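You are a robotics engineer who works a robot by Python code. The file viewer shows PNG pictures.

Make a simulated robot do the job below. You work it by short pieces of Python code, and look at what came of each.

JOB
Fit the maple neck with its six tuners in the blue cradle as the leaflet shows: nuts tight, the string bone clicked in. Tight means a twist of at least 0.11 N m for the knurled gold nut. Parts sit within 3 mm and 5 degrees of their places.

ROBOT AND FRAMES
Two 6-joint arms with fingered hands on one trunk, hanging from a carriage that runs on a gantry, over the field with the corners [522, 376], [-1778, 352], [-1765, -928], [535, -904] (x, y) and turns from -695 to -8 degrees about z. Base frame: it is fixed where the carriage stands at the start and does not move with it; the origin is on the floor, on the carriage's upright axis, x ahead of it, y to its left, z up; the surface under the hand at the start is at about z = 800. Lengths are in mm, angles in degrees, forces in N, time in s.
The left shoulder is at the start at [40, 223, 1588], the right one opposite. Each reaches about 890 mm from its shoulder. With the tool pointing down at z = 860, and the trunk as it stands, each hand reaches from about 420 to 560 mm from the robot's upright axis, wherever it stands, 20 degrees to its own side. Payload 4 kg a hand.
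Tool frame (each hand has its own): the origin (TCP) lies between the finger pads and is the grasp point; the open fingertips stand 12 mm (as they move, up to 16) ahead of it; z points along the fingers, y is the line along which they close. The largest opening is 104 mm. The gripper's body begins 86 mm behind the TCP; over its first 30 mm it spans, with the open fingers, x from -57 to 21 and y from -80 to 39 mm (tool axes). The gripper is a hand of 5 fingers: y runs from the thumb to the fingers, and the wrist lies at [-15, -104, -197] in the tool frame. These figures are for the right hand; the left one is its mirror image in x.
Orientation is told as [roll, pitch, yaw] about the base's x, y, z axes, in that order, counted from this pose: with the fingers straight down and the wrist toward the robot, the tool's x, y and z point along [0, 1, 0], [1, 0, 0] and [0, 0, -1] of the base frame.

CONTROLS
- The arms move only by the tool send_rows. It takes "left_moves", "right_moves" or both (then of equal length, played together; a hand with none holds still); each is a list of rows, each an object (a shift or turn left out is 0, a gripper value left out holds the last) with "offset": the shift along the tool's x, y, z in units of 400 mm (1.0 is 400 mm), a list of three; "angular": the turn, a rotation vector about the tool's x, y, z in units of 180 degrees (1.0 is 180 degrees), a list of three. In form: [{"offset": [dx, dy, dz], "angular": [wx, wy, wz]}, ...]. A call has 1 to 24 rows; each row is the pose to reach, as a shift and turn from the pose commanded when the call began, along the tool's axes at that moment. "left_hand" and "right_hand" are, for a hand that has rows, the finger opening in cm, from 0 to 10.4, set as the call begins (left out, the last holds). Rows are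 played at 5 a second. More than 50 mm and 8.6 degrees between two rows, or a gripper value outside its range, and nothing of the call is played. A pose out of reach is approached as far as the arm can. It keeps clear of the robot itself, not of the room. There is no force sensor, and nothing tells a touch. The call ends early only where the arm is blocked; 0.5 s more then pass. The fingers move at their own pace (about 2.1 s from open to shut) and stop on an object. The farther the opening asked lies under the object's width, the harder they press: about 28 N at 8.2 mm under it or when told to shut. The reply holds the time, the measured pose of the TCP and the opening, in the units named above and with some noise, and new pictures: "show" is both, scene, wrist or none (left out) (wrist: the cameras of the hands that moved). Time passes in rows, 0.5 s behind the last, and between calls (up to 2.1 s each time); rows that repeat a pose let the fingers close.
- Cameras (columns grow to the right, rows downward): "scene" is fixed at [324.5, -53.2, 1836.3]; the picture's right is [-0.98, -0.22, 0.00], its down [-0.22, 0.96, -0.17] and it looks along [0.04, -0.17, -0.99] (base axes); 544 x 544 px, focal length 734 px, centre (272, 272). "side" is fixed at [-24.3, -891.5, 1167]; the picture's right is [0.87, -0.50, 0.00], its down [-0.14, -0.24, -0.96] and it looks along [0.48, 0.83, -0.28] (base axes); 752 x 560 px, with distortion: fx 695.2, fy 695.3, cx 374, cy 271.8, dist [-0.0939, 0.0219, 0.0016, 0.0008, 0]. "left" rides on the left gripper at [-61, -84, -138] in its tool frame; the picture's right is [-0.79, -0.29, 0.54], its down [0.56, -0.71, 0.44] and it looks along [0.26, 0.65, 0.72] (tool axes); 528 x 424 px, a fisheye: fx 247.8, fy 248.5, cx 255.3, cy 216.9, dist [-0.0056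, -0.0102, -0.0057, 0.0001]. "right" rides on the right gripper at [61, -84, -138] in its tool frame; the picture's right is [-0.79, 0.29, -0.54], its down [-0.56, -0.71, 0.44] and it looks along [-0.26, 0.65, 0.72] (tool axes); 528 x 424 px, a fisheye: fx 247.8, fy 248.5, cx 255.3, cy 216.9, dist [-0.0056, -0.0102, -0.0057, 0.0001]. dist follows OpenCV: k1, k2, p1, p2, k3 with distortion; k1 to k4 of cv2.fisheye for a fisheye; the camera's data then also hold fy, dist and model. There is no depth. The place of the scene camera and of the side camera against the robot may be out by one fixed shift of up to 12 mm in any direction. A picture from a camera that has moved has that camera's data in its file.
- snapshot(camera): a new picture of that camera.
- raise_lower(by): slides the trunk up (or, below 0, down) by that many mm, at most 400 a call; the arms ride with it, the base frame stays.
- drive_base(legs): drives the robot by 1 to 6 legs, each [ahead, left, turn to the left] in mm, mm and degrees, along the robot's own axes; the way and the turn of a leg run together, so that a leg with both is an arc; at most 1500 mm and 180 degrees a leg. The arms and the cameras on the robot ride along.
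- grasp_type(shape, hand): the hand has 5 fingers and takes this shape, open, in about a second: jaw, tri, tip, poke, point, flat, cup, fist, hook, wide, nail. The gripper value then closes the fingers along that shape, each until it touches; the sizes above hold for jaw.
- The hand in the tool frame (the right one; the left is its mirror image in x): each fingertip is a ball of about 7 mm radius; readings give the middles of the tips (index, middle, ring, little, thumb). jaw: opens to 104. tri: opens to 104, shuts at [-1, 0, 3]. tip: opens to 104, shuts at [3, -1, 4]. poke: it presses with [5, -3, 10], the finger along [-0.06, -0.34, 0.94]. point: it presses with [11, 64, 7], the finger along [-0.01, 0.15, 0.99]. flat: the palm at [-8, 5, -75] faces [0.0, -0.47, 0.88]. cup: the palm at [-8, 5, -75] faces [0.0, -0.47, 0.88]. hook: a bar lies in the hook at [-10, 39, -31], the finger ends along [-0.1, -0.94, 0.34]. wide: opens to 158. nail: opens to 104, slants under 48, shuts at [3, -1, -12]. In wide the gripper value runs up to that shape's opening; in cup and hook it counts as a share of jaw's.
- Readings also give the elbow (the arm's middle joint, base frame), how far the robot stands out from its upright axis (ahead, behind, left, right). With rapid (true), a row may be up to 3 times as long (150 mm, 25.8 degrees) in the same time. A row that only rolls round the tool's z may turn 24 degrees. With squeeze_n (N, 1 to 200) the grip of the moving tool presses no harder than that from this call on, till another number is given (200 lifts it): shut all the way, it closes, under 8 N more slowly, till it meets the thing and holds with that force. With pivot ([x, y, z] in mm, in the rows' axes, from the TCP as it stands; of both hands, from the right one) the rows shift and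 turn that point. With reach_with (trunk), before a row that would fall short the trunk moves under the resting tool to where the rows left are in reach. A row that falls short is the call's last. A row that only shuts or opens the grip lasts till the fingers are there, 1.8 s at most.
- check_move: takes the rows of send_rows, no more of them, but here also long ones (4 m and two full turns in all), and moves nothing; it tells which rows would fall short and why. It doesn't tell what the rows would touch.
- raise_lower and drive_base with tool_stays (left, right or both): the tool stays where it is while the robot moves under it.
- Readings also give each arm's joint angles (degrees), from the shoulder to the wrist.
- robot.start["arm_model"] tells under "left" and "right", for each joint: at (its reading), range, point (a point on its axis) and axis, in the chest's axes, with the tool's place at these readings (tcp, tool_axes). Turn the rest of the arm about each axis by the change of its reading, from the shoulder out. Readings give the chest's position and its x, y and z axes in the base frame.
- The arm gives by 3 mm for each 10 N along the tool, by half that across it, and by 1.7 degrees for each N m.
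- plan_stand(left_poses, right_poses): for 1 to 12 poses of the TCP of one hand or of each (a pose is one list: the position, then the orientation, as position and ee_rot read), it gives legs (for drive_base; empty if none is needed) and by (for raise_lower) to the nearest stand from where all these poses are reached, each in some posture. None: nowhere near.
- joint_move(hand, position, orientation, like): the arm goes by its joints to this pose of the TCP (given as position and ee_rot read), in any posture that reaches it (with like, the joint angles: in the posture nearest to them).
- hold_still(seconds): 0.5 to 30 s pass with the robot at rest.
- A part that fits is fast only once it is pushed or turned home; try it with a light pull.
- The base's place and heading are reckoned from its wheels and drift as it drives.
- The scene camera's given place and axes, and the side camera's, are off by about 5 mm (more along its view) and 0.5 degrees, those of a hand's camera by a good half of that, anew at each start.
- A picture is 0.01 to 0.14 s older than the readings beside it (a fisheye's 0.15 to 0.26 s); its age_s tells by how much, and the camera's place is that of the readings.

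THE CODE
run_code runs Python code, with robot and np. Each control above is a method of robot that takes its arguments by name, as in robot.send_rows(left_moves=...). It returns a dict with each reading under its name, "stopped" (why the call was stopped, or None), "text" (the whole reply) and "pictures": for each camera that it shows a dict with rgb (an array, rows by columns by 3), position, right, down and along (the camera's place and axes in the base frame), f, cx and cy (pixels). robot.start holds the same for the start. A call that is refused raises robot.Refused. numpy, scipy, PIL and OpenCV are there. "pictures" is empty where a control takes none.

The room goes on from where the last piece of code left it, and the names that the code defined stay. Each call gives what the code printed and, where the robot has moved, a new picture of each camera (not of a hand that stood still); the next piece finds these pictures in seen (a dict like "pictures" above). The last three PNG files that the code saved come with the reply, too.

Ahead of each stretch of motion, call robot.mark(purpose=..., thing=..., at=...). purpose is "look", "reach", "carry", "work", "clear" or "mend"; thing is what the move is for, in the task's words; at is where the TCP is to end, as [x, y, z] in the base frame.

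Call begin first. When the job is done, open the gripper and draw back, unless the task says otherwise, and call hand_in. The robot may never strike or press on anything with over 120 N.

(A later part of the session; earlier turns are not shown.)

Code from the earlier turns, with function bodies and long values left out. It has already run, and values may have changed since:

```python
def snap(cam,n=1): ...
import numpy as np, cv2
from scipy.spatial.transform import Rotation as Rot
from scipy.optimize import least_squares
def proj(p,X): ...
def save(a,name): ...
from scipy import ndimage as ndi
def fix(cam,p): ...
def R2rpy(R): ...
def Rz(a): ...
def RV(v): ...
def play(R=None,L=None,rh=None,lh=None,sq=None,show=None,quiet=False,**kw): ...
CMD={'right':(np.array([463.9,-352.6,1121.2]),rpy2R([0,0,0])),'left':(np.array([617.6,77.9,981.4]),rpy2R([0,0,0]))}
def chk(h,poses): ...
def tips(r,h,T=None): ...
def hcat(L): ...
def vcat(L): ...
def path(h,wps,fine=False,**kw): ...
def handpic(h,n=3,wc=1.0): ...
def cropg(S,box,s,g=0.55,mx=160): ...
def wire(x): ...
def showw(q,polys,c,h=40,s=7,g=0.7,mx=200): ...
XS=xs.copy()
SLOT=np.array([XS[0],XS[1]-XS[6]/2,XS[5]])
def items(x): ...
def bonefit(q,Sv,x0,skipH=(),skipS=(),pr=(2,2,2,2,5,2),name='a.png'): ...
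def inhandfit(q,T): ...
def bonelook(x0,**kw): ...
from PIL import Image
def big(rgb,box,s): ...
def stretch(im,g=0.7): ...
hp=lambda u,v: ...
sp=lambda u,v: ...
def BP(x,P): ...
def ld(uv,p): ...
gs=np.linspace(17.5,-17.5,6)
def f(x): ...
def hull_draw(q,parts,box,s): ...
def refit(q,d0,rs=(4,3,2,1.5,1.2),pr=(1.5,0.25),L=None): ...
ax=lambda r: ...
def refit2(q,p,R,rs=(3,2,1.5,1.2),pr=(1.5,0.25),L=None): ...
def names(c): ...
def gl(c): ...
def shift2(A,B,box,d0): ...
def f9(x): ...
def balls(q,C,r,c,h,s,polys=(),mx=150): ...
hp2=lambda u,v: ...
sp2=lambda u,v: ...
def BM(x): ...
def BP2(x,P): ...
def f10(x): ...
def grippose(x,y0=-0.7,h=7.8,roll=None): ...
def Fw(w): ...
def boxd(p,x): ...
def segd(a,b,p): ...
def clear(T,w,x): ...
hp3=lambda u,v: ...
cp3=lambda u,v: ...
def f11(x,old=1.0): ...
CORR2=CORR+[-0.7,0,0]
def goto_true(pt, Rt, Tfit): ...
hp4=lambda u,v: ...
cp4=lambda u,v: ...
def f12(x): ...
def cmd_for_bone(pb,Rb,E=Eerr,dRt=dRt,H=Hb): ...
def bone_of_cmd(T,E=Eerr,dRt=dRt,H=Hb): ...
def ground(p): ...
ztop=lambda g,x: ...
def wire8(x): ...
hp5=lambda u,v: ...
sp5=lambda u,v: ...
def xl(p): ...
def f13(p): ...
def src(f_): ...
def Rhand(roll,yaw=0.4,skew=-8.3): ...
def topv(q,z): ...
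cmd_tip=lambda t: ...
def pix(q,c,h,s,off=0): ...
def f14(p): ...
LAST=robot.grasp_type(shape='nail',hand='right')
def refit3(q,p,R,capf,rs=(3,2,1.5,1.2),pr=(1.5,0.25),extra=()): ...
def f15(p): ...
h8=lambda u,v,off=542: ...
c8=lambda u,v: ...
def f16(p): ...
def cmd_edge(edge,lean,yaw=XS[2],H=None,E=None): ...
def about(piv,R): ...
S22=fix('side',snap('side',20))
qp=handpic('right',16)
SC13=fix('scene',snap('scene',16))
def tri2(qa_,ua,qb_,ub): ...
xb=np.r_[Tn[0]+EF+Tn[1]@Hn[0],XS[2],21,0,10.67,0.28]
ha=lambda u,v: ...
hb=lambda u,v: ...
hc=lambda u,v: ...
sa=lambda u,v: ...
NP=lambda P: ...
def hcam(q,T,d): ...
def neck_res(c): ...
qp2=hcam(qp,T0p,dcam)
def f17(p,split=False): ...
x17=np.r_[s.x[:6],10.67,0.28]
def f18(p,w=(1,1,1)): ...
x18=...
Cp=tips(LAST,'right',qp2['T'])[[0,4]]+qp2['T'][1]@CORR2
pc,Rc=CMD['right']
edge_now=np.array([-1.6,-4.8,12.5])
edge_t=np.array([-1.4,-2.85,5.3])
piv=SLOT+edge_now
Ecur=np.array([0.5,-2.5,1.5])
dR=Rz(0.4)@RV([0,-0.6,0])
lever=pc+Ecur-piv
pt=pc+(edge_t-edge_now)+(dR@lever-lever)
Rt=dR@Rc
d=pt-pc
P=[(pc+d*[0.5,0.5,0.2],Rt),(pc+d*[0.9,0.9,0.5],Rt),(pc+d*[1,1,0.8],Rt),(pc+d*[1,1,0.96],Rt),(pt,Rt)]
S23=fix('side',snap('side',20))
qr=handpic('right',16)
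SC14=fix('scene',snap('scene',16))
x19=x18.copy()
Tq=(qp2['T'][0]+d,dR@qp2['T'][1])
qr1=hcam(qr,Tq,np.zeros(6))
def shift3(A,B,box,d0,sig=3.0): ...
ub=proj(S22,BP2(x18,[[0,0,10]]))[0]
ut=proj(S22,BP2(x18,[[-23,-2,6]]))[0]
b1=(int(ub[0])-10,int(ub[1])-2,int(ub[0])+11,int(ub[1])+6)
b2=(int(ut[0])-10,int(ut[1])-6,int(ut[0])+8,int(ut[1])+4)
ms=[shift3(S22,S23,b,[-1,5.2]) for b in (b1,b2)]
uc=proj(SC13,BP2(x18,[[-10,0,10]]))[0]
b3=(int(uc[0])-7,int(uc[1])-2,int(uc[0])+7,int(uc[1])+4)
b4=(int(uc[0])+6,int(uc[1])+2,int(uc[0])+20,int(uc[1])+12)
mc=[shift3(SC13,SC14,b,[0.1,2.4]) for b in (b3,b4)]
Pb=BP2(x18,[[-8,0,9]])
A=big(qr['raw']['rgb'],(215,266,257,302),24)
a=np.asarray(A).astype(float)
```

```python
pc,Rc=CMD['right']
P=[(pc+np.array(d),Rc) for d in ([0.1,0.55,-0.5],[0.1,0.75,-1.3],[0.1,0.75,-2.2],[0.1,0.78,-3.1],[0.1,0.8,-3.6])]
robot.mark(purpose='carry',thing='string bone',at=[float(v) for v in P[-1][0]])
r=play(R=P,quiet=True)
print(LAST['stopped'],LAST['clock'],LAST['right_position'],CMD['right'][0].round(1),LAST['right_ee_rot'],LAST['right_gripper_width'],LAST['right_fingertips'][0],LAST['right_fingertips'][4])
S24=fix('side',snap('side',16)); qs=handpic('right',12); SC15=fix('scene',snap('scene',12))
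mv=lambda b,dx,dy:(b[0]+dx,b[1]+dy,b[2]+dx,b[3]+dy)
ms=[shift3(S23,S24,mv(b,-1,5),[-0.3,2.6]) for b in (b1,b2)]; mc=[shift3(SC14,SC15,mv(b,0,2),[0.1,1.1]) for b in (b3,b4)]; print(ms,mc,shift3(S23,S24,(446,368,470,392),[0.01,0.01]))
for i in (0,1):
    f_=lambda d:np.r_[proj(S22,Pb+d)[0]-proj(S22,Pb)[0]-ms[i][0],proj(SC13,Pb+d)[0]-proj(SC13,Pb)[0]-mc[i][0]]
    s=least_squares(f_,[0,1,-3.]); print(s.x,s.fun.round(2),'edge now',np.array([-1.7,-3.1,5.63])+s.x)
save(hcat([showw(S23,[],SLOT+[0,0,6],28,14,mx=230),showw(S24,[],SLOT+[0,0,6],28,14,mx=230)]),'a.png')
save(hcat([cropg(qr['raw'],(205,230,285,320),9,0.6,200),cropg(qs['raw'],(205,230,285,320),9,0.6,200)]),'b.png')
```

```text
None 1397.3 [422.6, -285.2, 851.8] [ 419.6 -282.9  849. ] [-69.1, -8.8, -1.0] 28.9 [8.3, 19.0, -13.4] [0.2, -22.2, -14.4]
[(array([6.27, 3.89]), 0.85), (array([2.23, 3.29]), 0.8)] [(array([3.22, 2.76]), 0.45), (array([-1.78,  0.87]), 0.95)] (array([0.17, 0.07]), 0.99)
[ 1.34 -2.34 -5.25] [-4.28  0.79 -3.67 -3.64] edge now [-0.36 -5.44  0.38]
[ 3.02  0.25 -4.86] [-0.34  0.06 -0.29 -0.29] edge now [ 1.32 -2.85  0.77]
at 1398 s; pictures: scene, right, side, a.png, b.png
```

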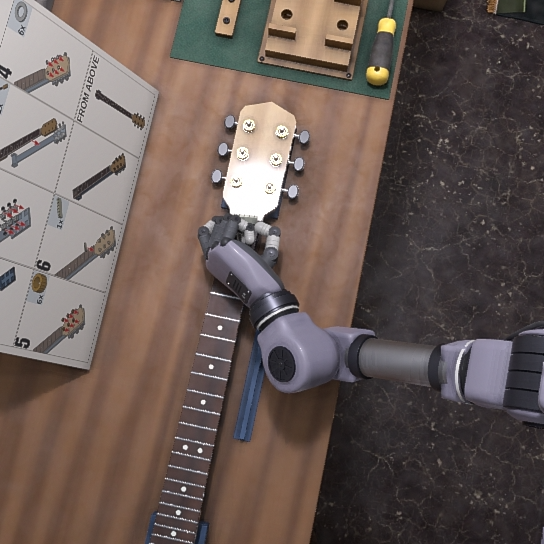

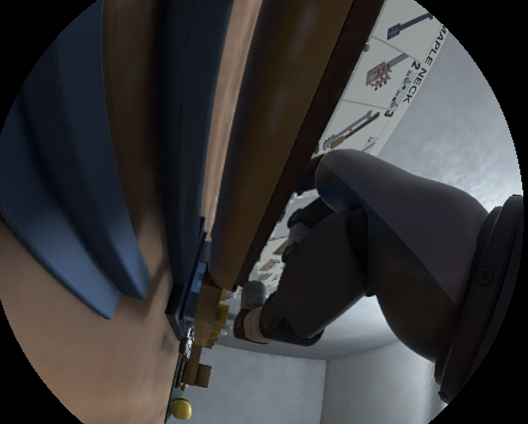

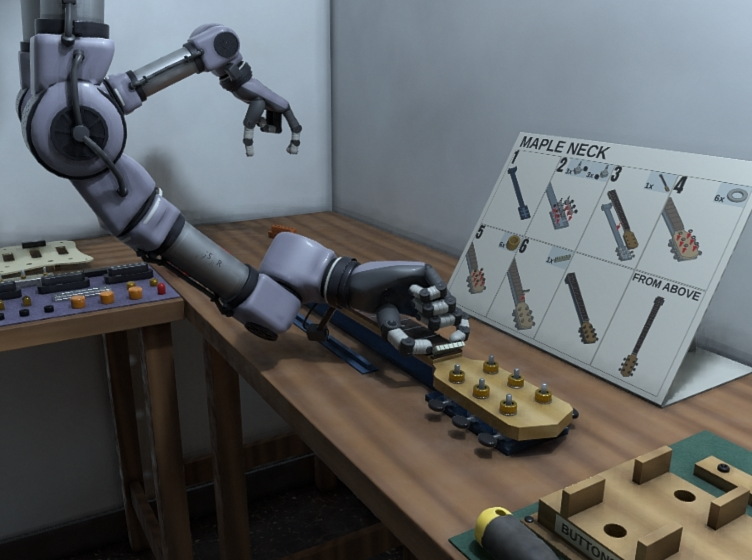

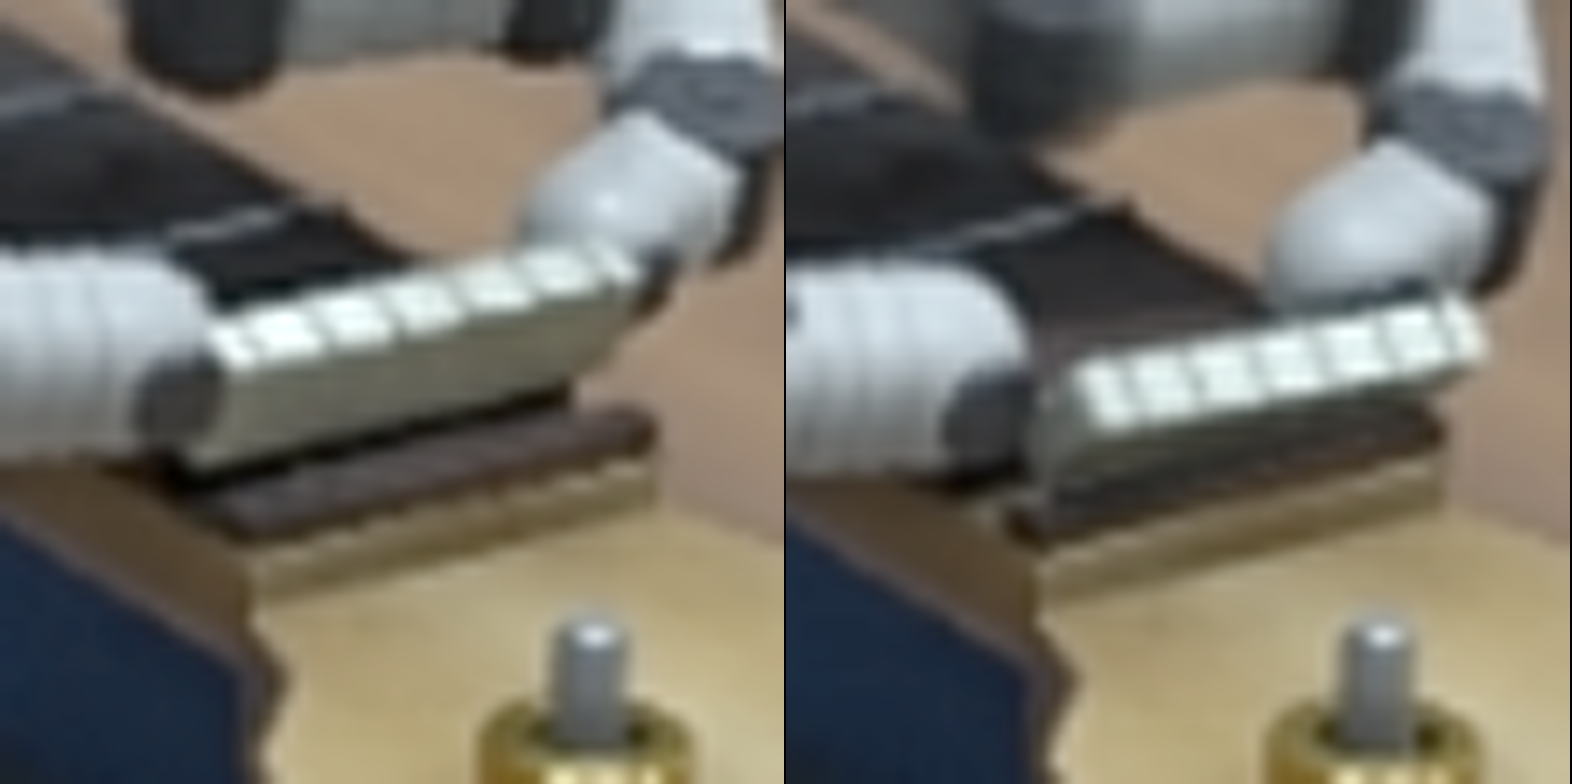

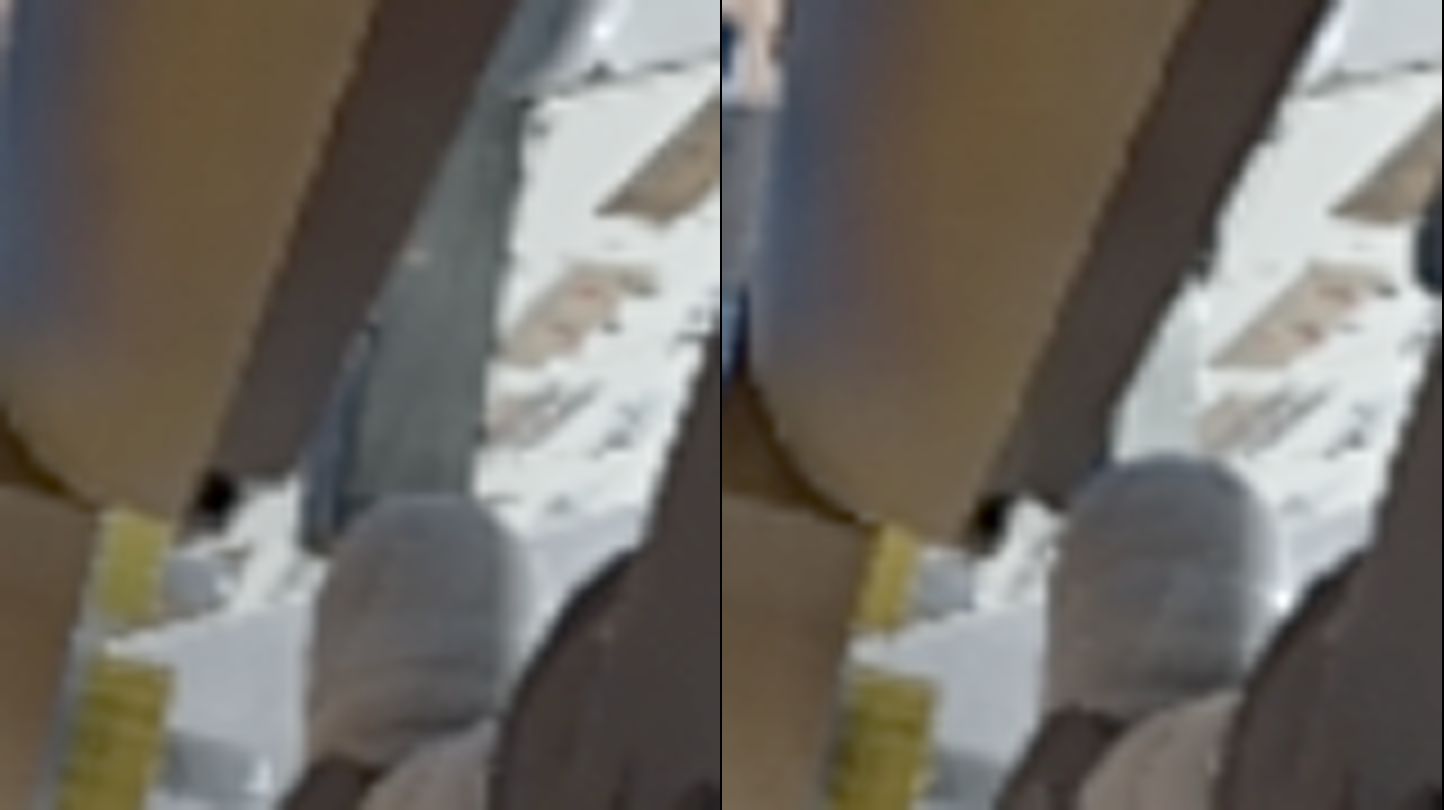

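```python
S24=fix('side',snap('side',20)); SC15=fix('scene',snap('scene',16))
save(showw(S24,[],SLOT+[0,-3,5],24,24,g=0.6,mx=230),'a.png')
save(hcat([showw(SC15,[],SLOT+[0,-8,6],22,16,g=1.6,mx=255),showw(SC15,[],SLOT+[0,-8,6],22,16,g=0.8,mx=255)]),'b.png')
```

```text
at 1398 s; pictures: a.png, b.png
```

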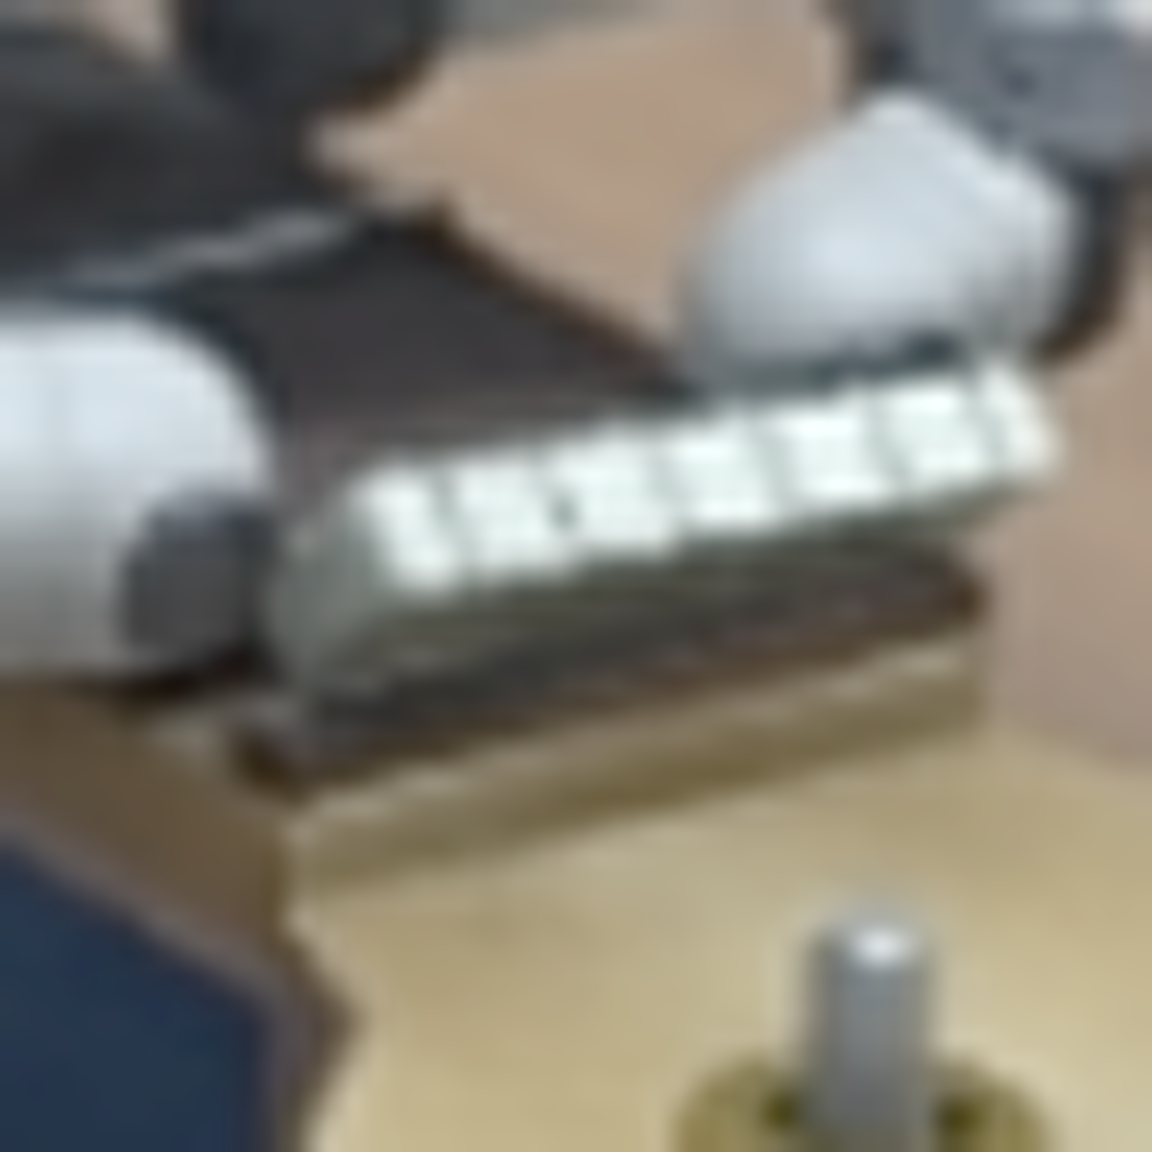

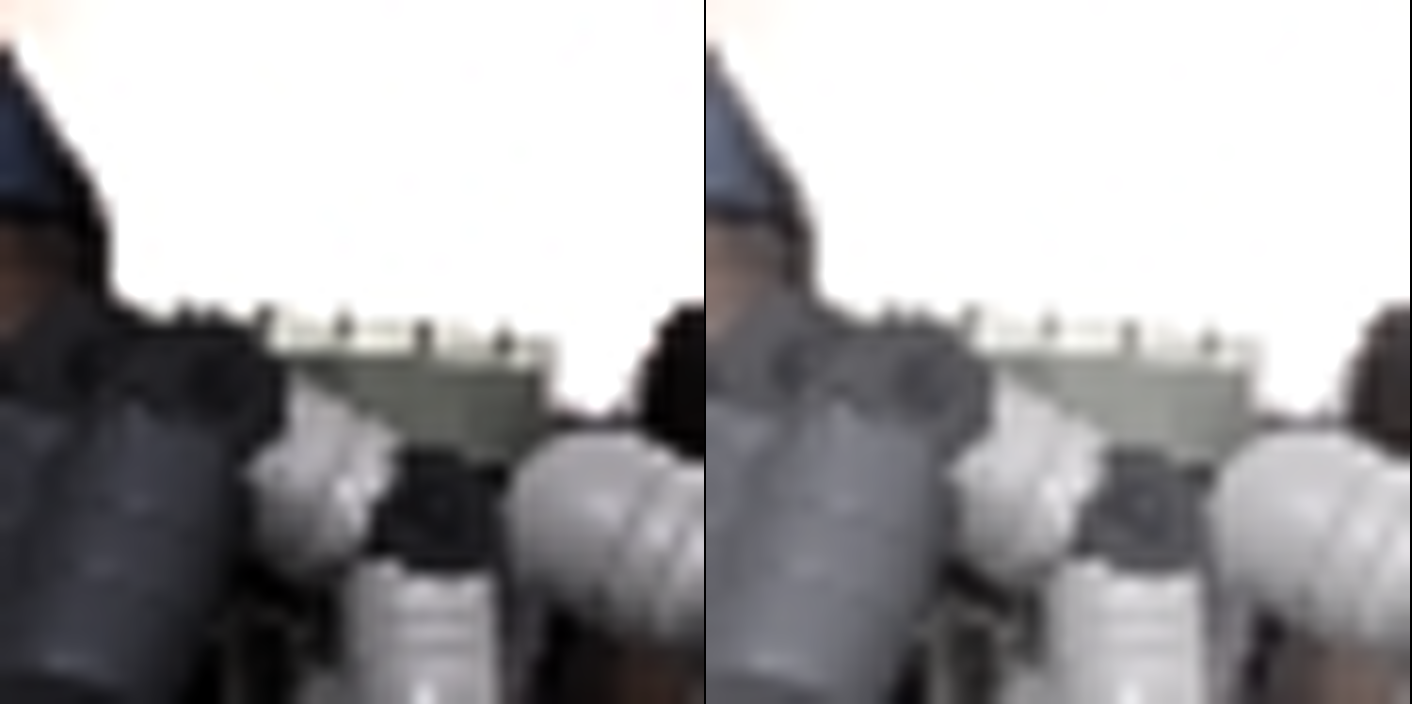

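```python
sb=pix(S24,SLOT+[0,-3,5],24,24); cb=pix(SC15,SLOT+[0,-8,6],22,16); DS=np.array([-0.2,-0.03]); DC=np.array([-0.3,0.5])
print(shift3(SC14,SC15,(236,116,290,140),[0.01,0.01]))
GB=[(972,375),(868,395),(752,412),(645,435),(538,457),(430,470)]; GF=[(1020,478),(912,498),(795,525),(688,545),(578,562),(470,578)]
def f20(p):
    x=np.r_[p,10.67,0.28]; o=[]; B=lambda P:BP2(x,P)
    for g,a,b in zip(gs,GB,GF): o+=list(proj(S24,B([[g,2.92,ztop(g,x)]]))[0]+DS-sb(*a))+list(proj(S24,B([[g,-2.92,ztop(g,x)]]))[0]+DS-sb(*b))
    o+=list(proj(S24,B([[-21.25,2.92,0]]))[0]+DS-sb(265,592))
    for g,uv in zip(gs[2:],[(265,330),(345,336),(425,343),(505,350)]): o+=list(1.5*(proj(SC15,B([[g,0,ztop(g,x)]]))[0]+DC-cb(*uv)))
    e=proj(SC15,B([[-20,2.92,10.5],[5,2.92,10.67]]))+DC; o+=[2*ld(e,cb(320,355)),2*ld(e,cb(530,368))]
    return np.array(o)
s=least_squares(f20,np.r_[SLOT+[3,0,3],-5,50,0]); x20=np.r_[s.x,10.67,0.28]; print(s.x-np.r_[SLOT,0,0,0],np.sqrt(np.diag(np.linalg.inv(s.jac.T@s.jac))).round(2)*0.45,s.fun.round(1))
for L_ in (-21.25,0,21.25): print(L_,((BP2(x20,[[L_,-2.92,0],[L_,2.92,0],[L_,2.92,10.6],[L_,-2.92,10.6]])-SLOT)@Rz(XS[2])).round(1).tolist())
save(hcat([showw(S24,wire8(x20),SLOT+[0,-3,5],24,16,g=0.6,mx=230),showw(SC15,wire8(x20),SLOT+[0,-8,6],22,16,g=1.2,mx=255)]),'a.png')
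```

```text
(array([-0.03, -0.04]), 0.92)
[ 3.05 -1.55  3.96  5.41 42.98  5.22] [0.19 0.39 0.3  0.67 2.41 0.73] [-0.5  0.1 -0.4  0.2 -0.5  0.  -0.3  0.1 -0.1  0.1  0.2 -0.2 -0.1 -0.   0.2 -0.2 -0.2 -0.1  0.2 -0.  -0.4  0.3  0.1  0.2 -0.6 -0.  -0.3 -0.5 -0.4 -0.3 -0.4 -0.2 -0.4  0.  -0.7  0.4]
-21.25 [[-18.0, -5.6, 3.9], [-18.1, -1.3, 7.9], [-16.7, -8.4, 15.6], [-16.7, -12.7, 11.6]]
0 [[3.0, -3.7, 2.0], [3.0, 0.6, 5.9], [4.4, -6.6, 13.7], [4.4, -10.8, 9.7]]
21.25 [[24.1, -1.9, 0.0], [24.1, 2.4, 4.0], [25.4, -4.7, 11.7], [25.5, -9.0, 7.8]]
at 1398 s; pictures: a.png
```

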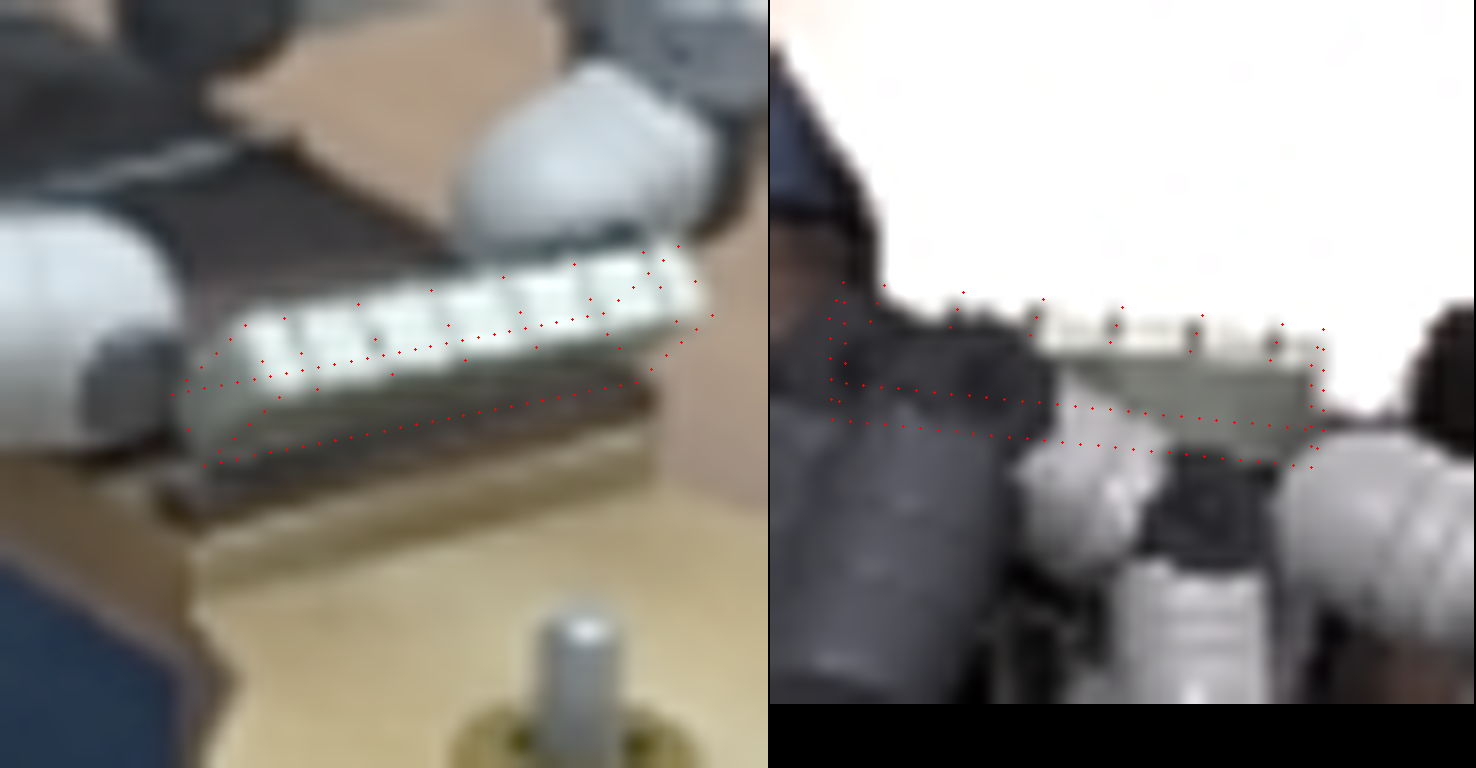

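```python
qs=handpic('right',16)
def gm(A,mx=220,g=0.55): a=np.asarray(A).astype(float); return Image.fromarray((255*np.clip(a/mx,0,1)**g).astype(np.uint8))
gm(big(qs['raw']['rgb'],(222,246,274,302),20)).save('a.png')
gm(big(qs['raw']['rgb'],(180,150,340,360),5)).save('b.png')
gm(big(S24['rgb'],(440,325,475,355),32),255,0.7).save('c.png')
```

```text
at 1398 s; pictures: a.png, b.png, c.png
```

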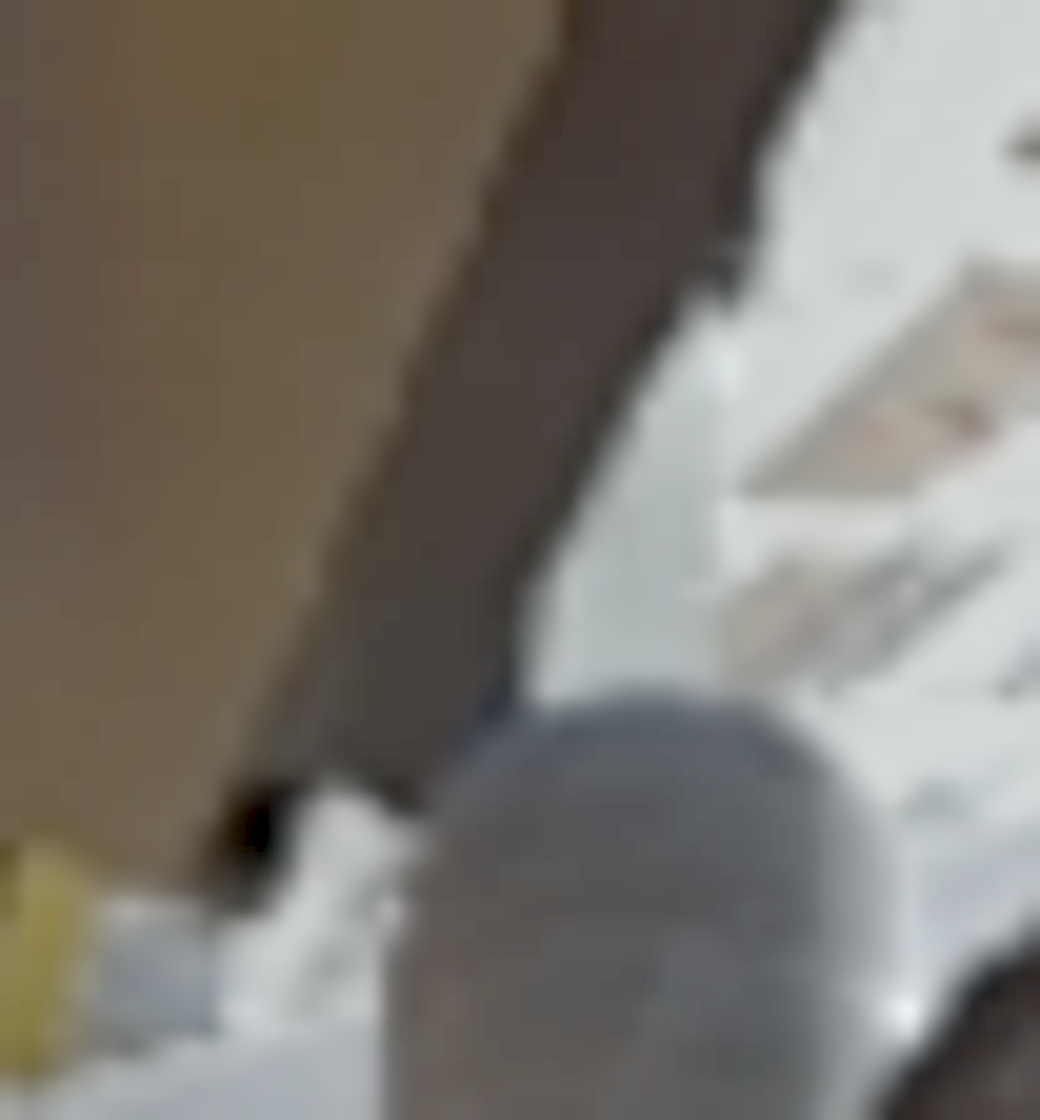

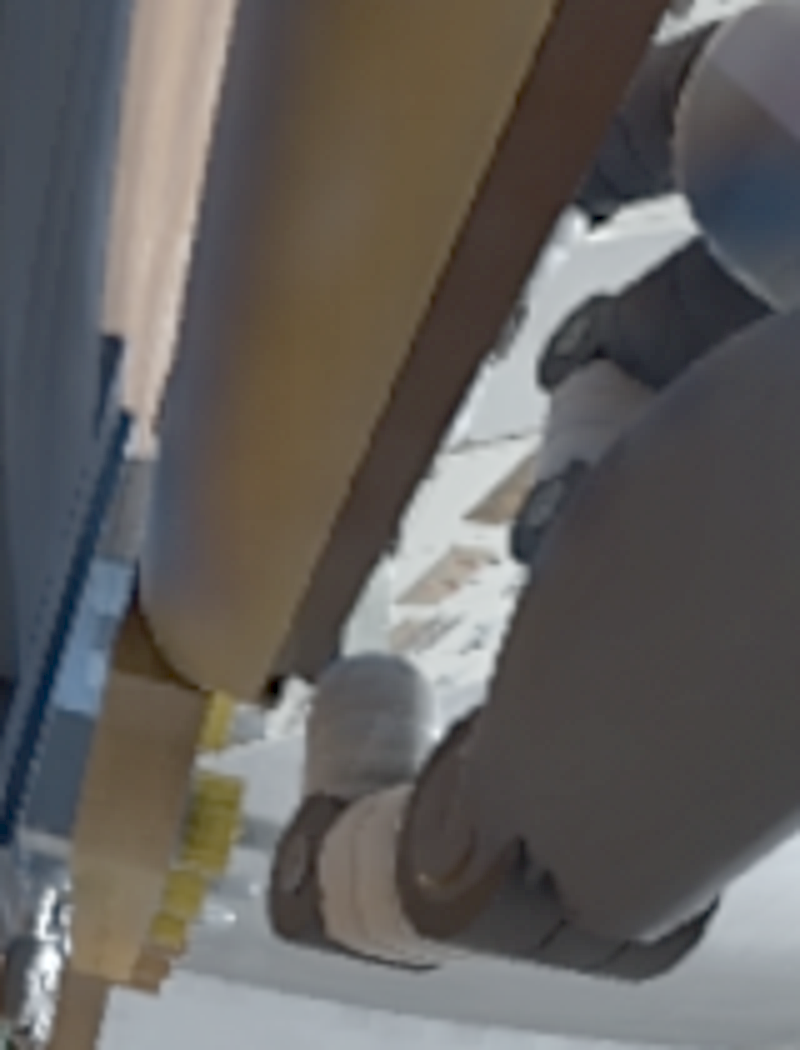

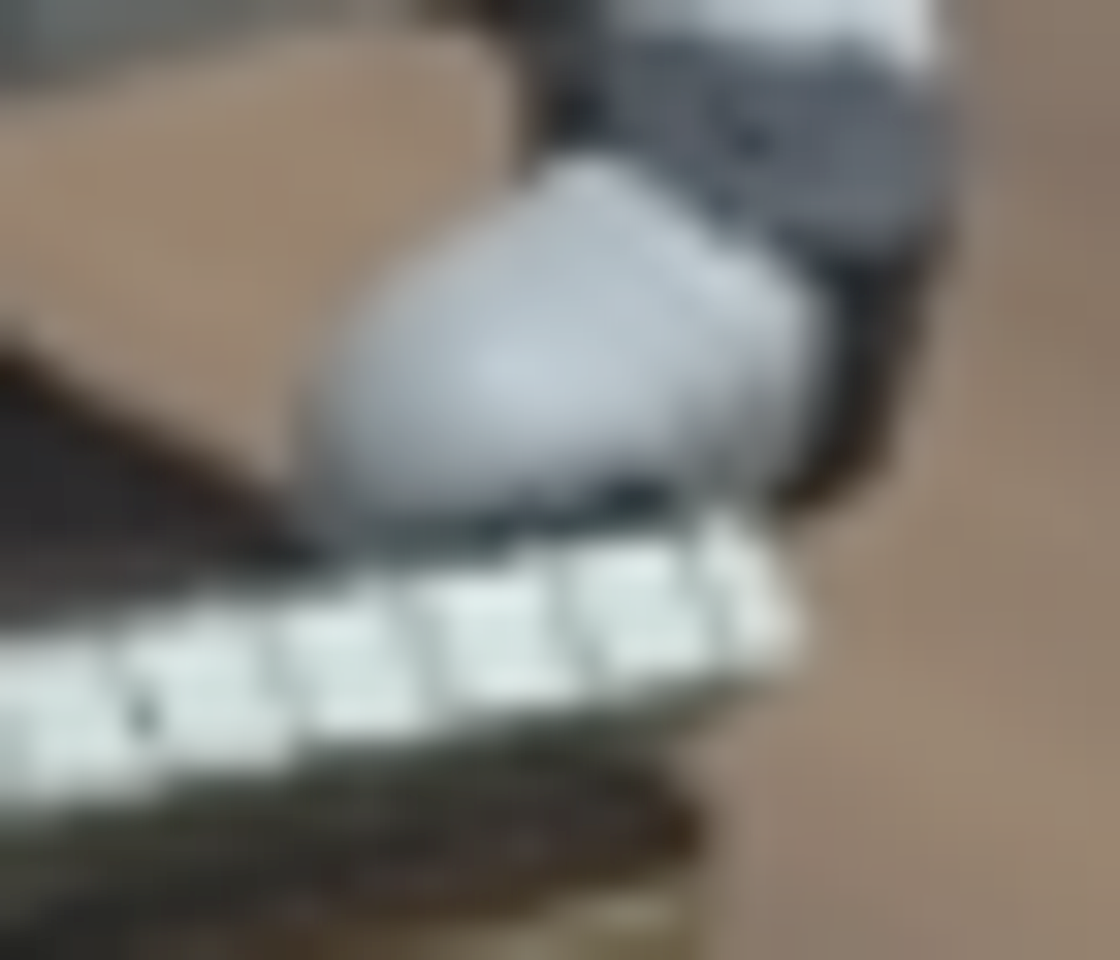

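```python
import inspect
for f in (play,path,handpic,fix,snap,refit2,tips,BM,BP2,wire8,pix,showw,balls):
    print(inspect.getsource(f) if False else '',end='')
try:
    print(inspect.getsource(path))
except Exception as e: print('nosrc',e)
S=fix('side',snap('side',6)); C=fix('scene',snap('scene',6))
q=handpic('right',5)
print(type(q), q.keys() if isinstance(q,dict) else len(q))
print(S.keys())
print(CMD['right'])
```

```text
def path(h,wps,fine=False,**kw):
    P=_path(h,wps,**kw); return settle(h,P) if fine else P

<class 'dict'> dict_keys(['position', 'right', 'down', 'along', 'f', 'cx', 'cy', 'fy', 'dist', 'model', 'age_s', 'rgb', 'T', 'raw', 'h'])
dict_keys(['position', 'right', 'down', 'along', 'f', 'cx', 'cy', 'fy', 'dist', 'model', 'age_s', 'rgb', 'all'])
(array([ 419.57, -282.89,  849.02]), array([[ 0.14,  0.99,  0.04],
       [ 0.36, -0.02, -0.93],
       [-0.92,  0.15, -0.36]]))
at 1398 s; pictures: none, as the robot has not moved
```

```python
c=SLOT+[0,0,5]
a=showw(S,[],c,h=40,s=8,mx=230,g=0.8); b=showw(S,wire8(x20),c,h=40,s=8,mx=230,g=0.8)
save(hcat([a,b]),'s1.png')
a=showw(C,[],c,h=26,s=12,mx=230,g=0.8); b=showw(C,wire8(x20),c,h=26,s=12,mx=230,g=0.8)
save(hcat([a,b]),'s2.png')
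save(cropg(q,(0,0,528,424),2,0.7,220),'s3.png')
```

```text
at 1398 s; pictures: s1.png, s2.png, s3.png
```

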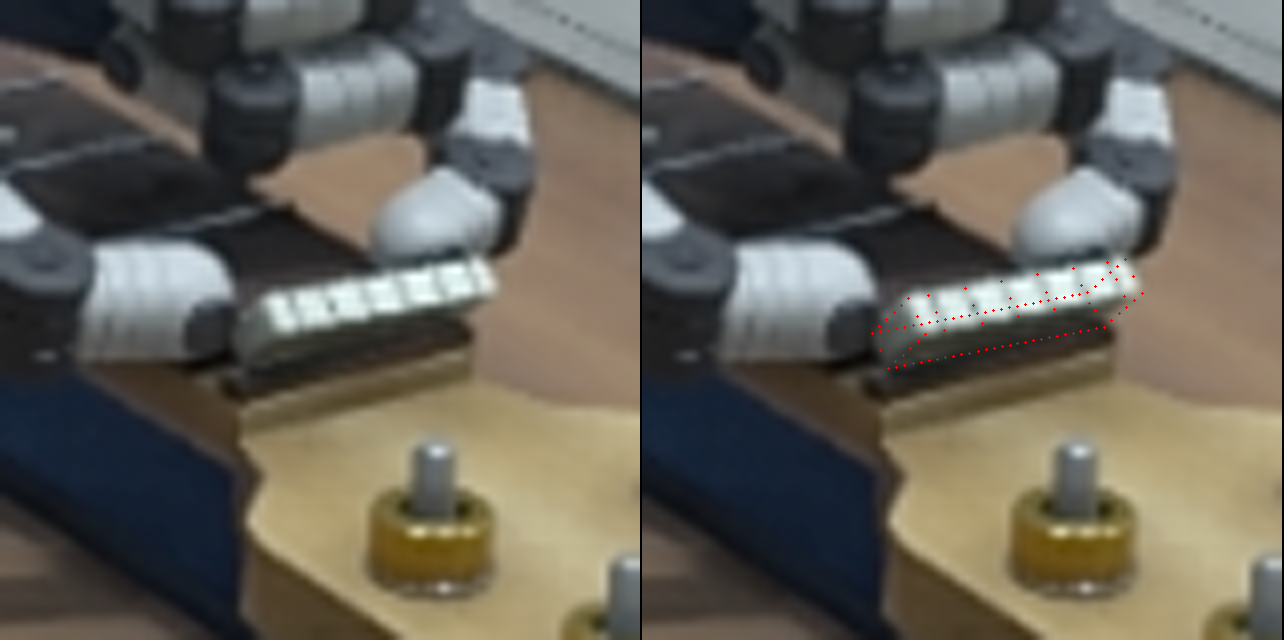

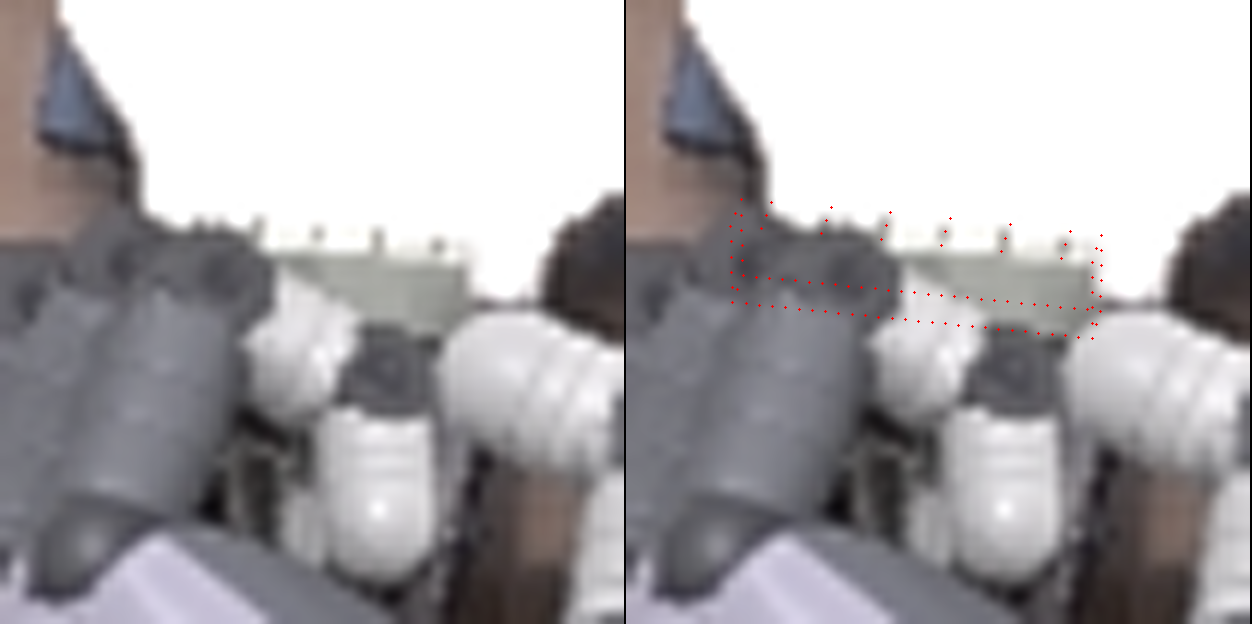

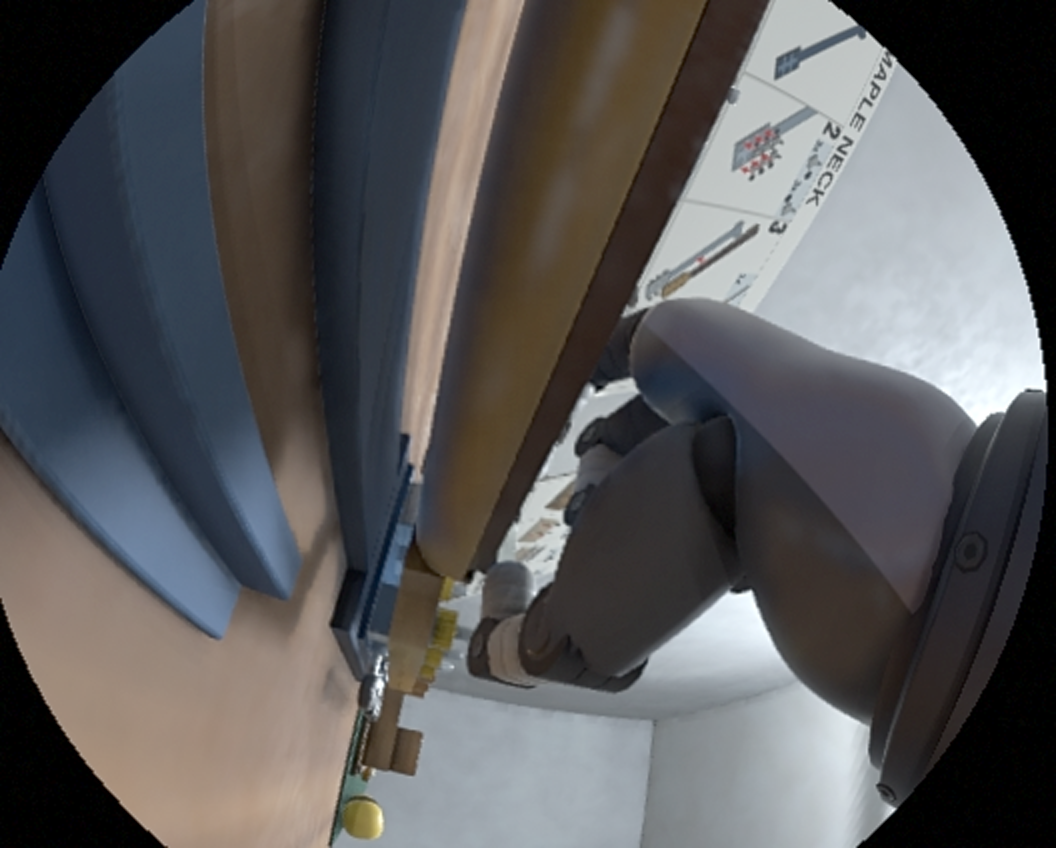

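```python
p0_,R0_=CMD['right']; ib=np.array(LAST['right_fingertips'][0]); ci=p0_+R0_@ib
def about(ci,rv,dz):
    Rn=RV(rv)@R0_; return (ci+np.array(dz)-Rn@ib,Rn)
P=[about(ci,np.array([12,3,-3.])*f,[0,0,0.8*min(1,2*f)]) for f in np.linspace(0,1,9)[1:]]
print(P[-1][0],R2rpy(P[-1][1]))
print(chk('right',P))
robot.mark(purpose='mend',thing='string bone',at=[float(v) for v in P[-1][0]])
r=play(R=P,quiet=True)
print(LAST['right_position'],LAST['right_ee_rot'],LAST['right_gripper_width'],LAST['right_fingertips'],LAST['stopped'])
S=fix('side',snap('side',4)); C=fix('scene',snap('scene',4))
c=SLOT+[0,0,5]
a=showw(S,[],c,h=40,s=8,mx=230,g=0.8); b=showw(S,wire8(x20),c,h=40,s=8,mx=230,g=0.8)
save(hcat([a,b]),'s1.png')
a=showw(C,[],c,h=26,s=12,mx=255,g=1); b=showw(C,wire8(x20),c,h=26,s=12,mx=255,g=1)
save(hcat([a,b]),'s2.png')
```

```text
[ 418.75 -281.64  847.8 ] [-56.9   -4.92  -5.32]
every row is in reach
[421.1, -283.5, 850.5] [-57.1, -5.3, -5.5] 30.9 [[8.6, 21.6, -11.8], [-9.7, -3.6, -47.5], [-25.7, -7.1, -56.3], [-41.9, -8.9, -61.9], [0.0, -22.5, -12.0]] None
at 1401 s; pictures: scene, right, side, s1.png, s2.png
```

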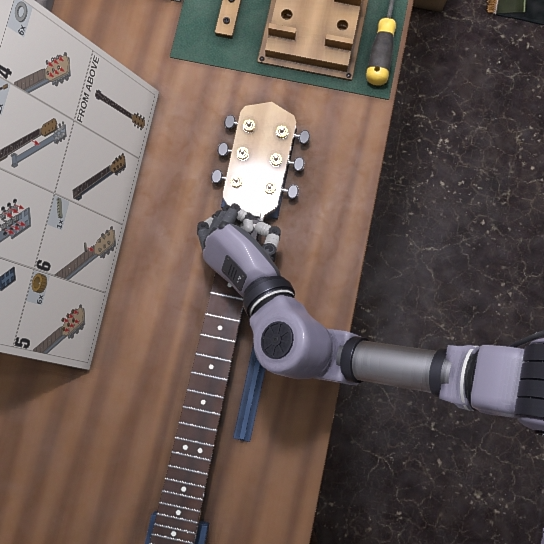

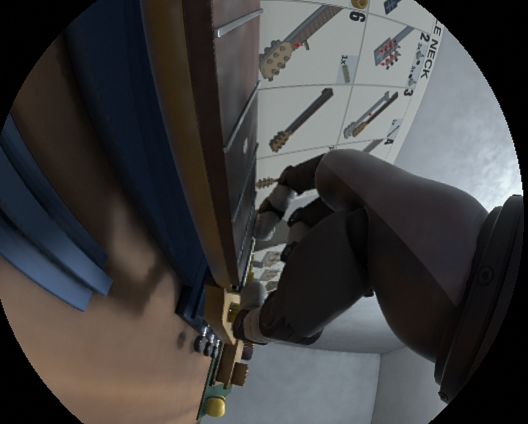

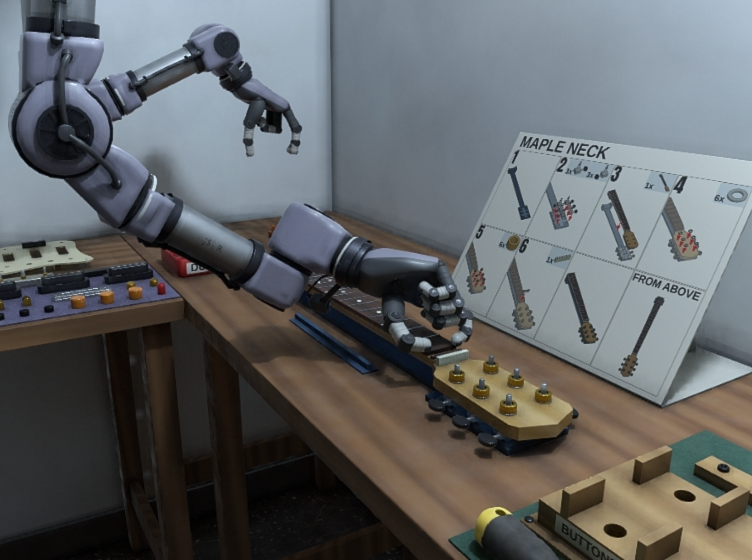

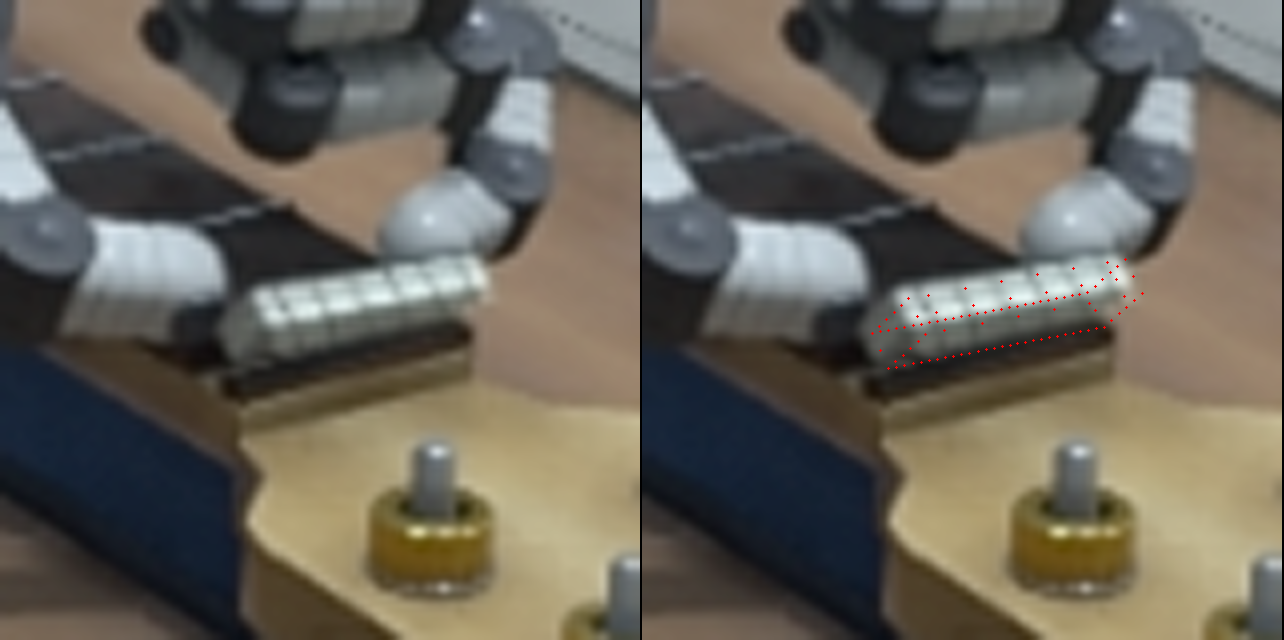

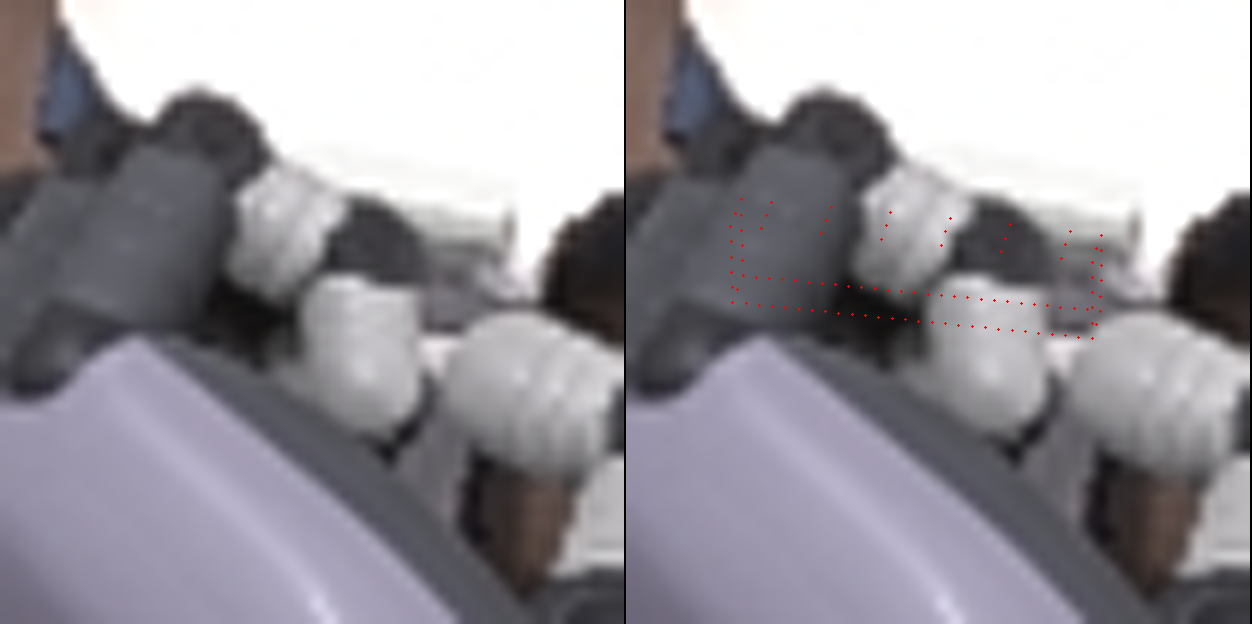

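```python
c=SLOT+[0,0,5]
L=[]
for im in S['all']:
    s=dict(S); s['rgb']=im['rgb'] if isinstance(im,dict) else im
    L.append(showw(s,[],c,h=36,s=5,mx=230,g=0.8))
save(vcat([hcat(L[:2]),hcat(L[2:])]),'s0.png')
S=fix('side',snap('side',4)); C=fix('scene',snap('scene',4))
a=showw(S,[],c,h=40,s=8,mx=230,g=0.8); b=showw(S,wire(XS) if False else wire8(np.r_[SLOT,0.38,0,0,10.67,0.28]),c,h=40,s=8,mx=230,g=0.8)
save(hcat([a,b]),'s1.png')
a=showw(C,[],c,h=26,s=12,mx=255,g=1.5); b=showw(C,wire8(np.r_[SLOT,0.38,0,0,10.67,0.28]),c,h=26,s=12,mx=255,g=1.5)
save(hcat([a,b]),'s2.png')
```

```text
at 1404 s; pictures: s0.png, s1.png, s2.png
```

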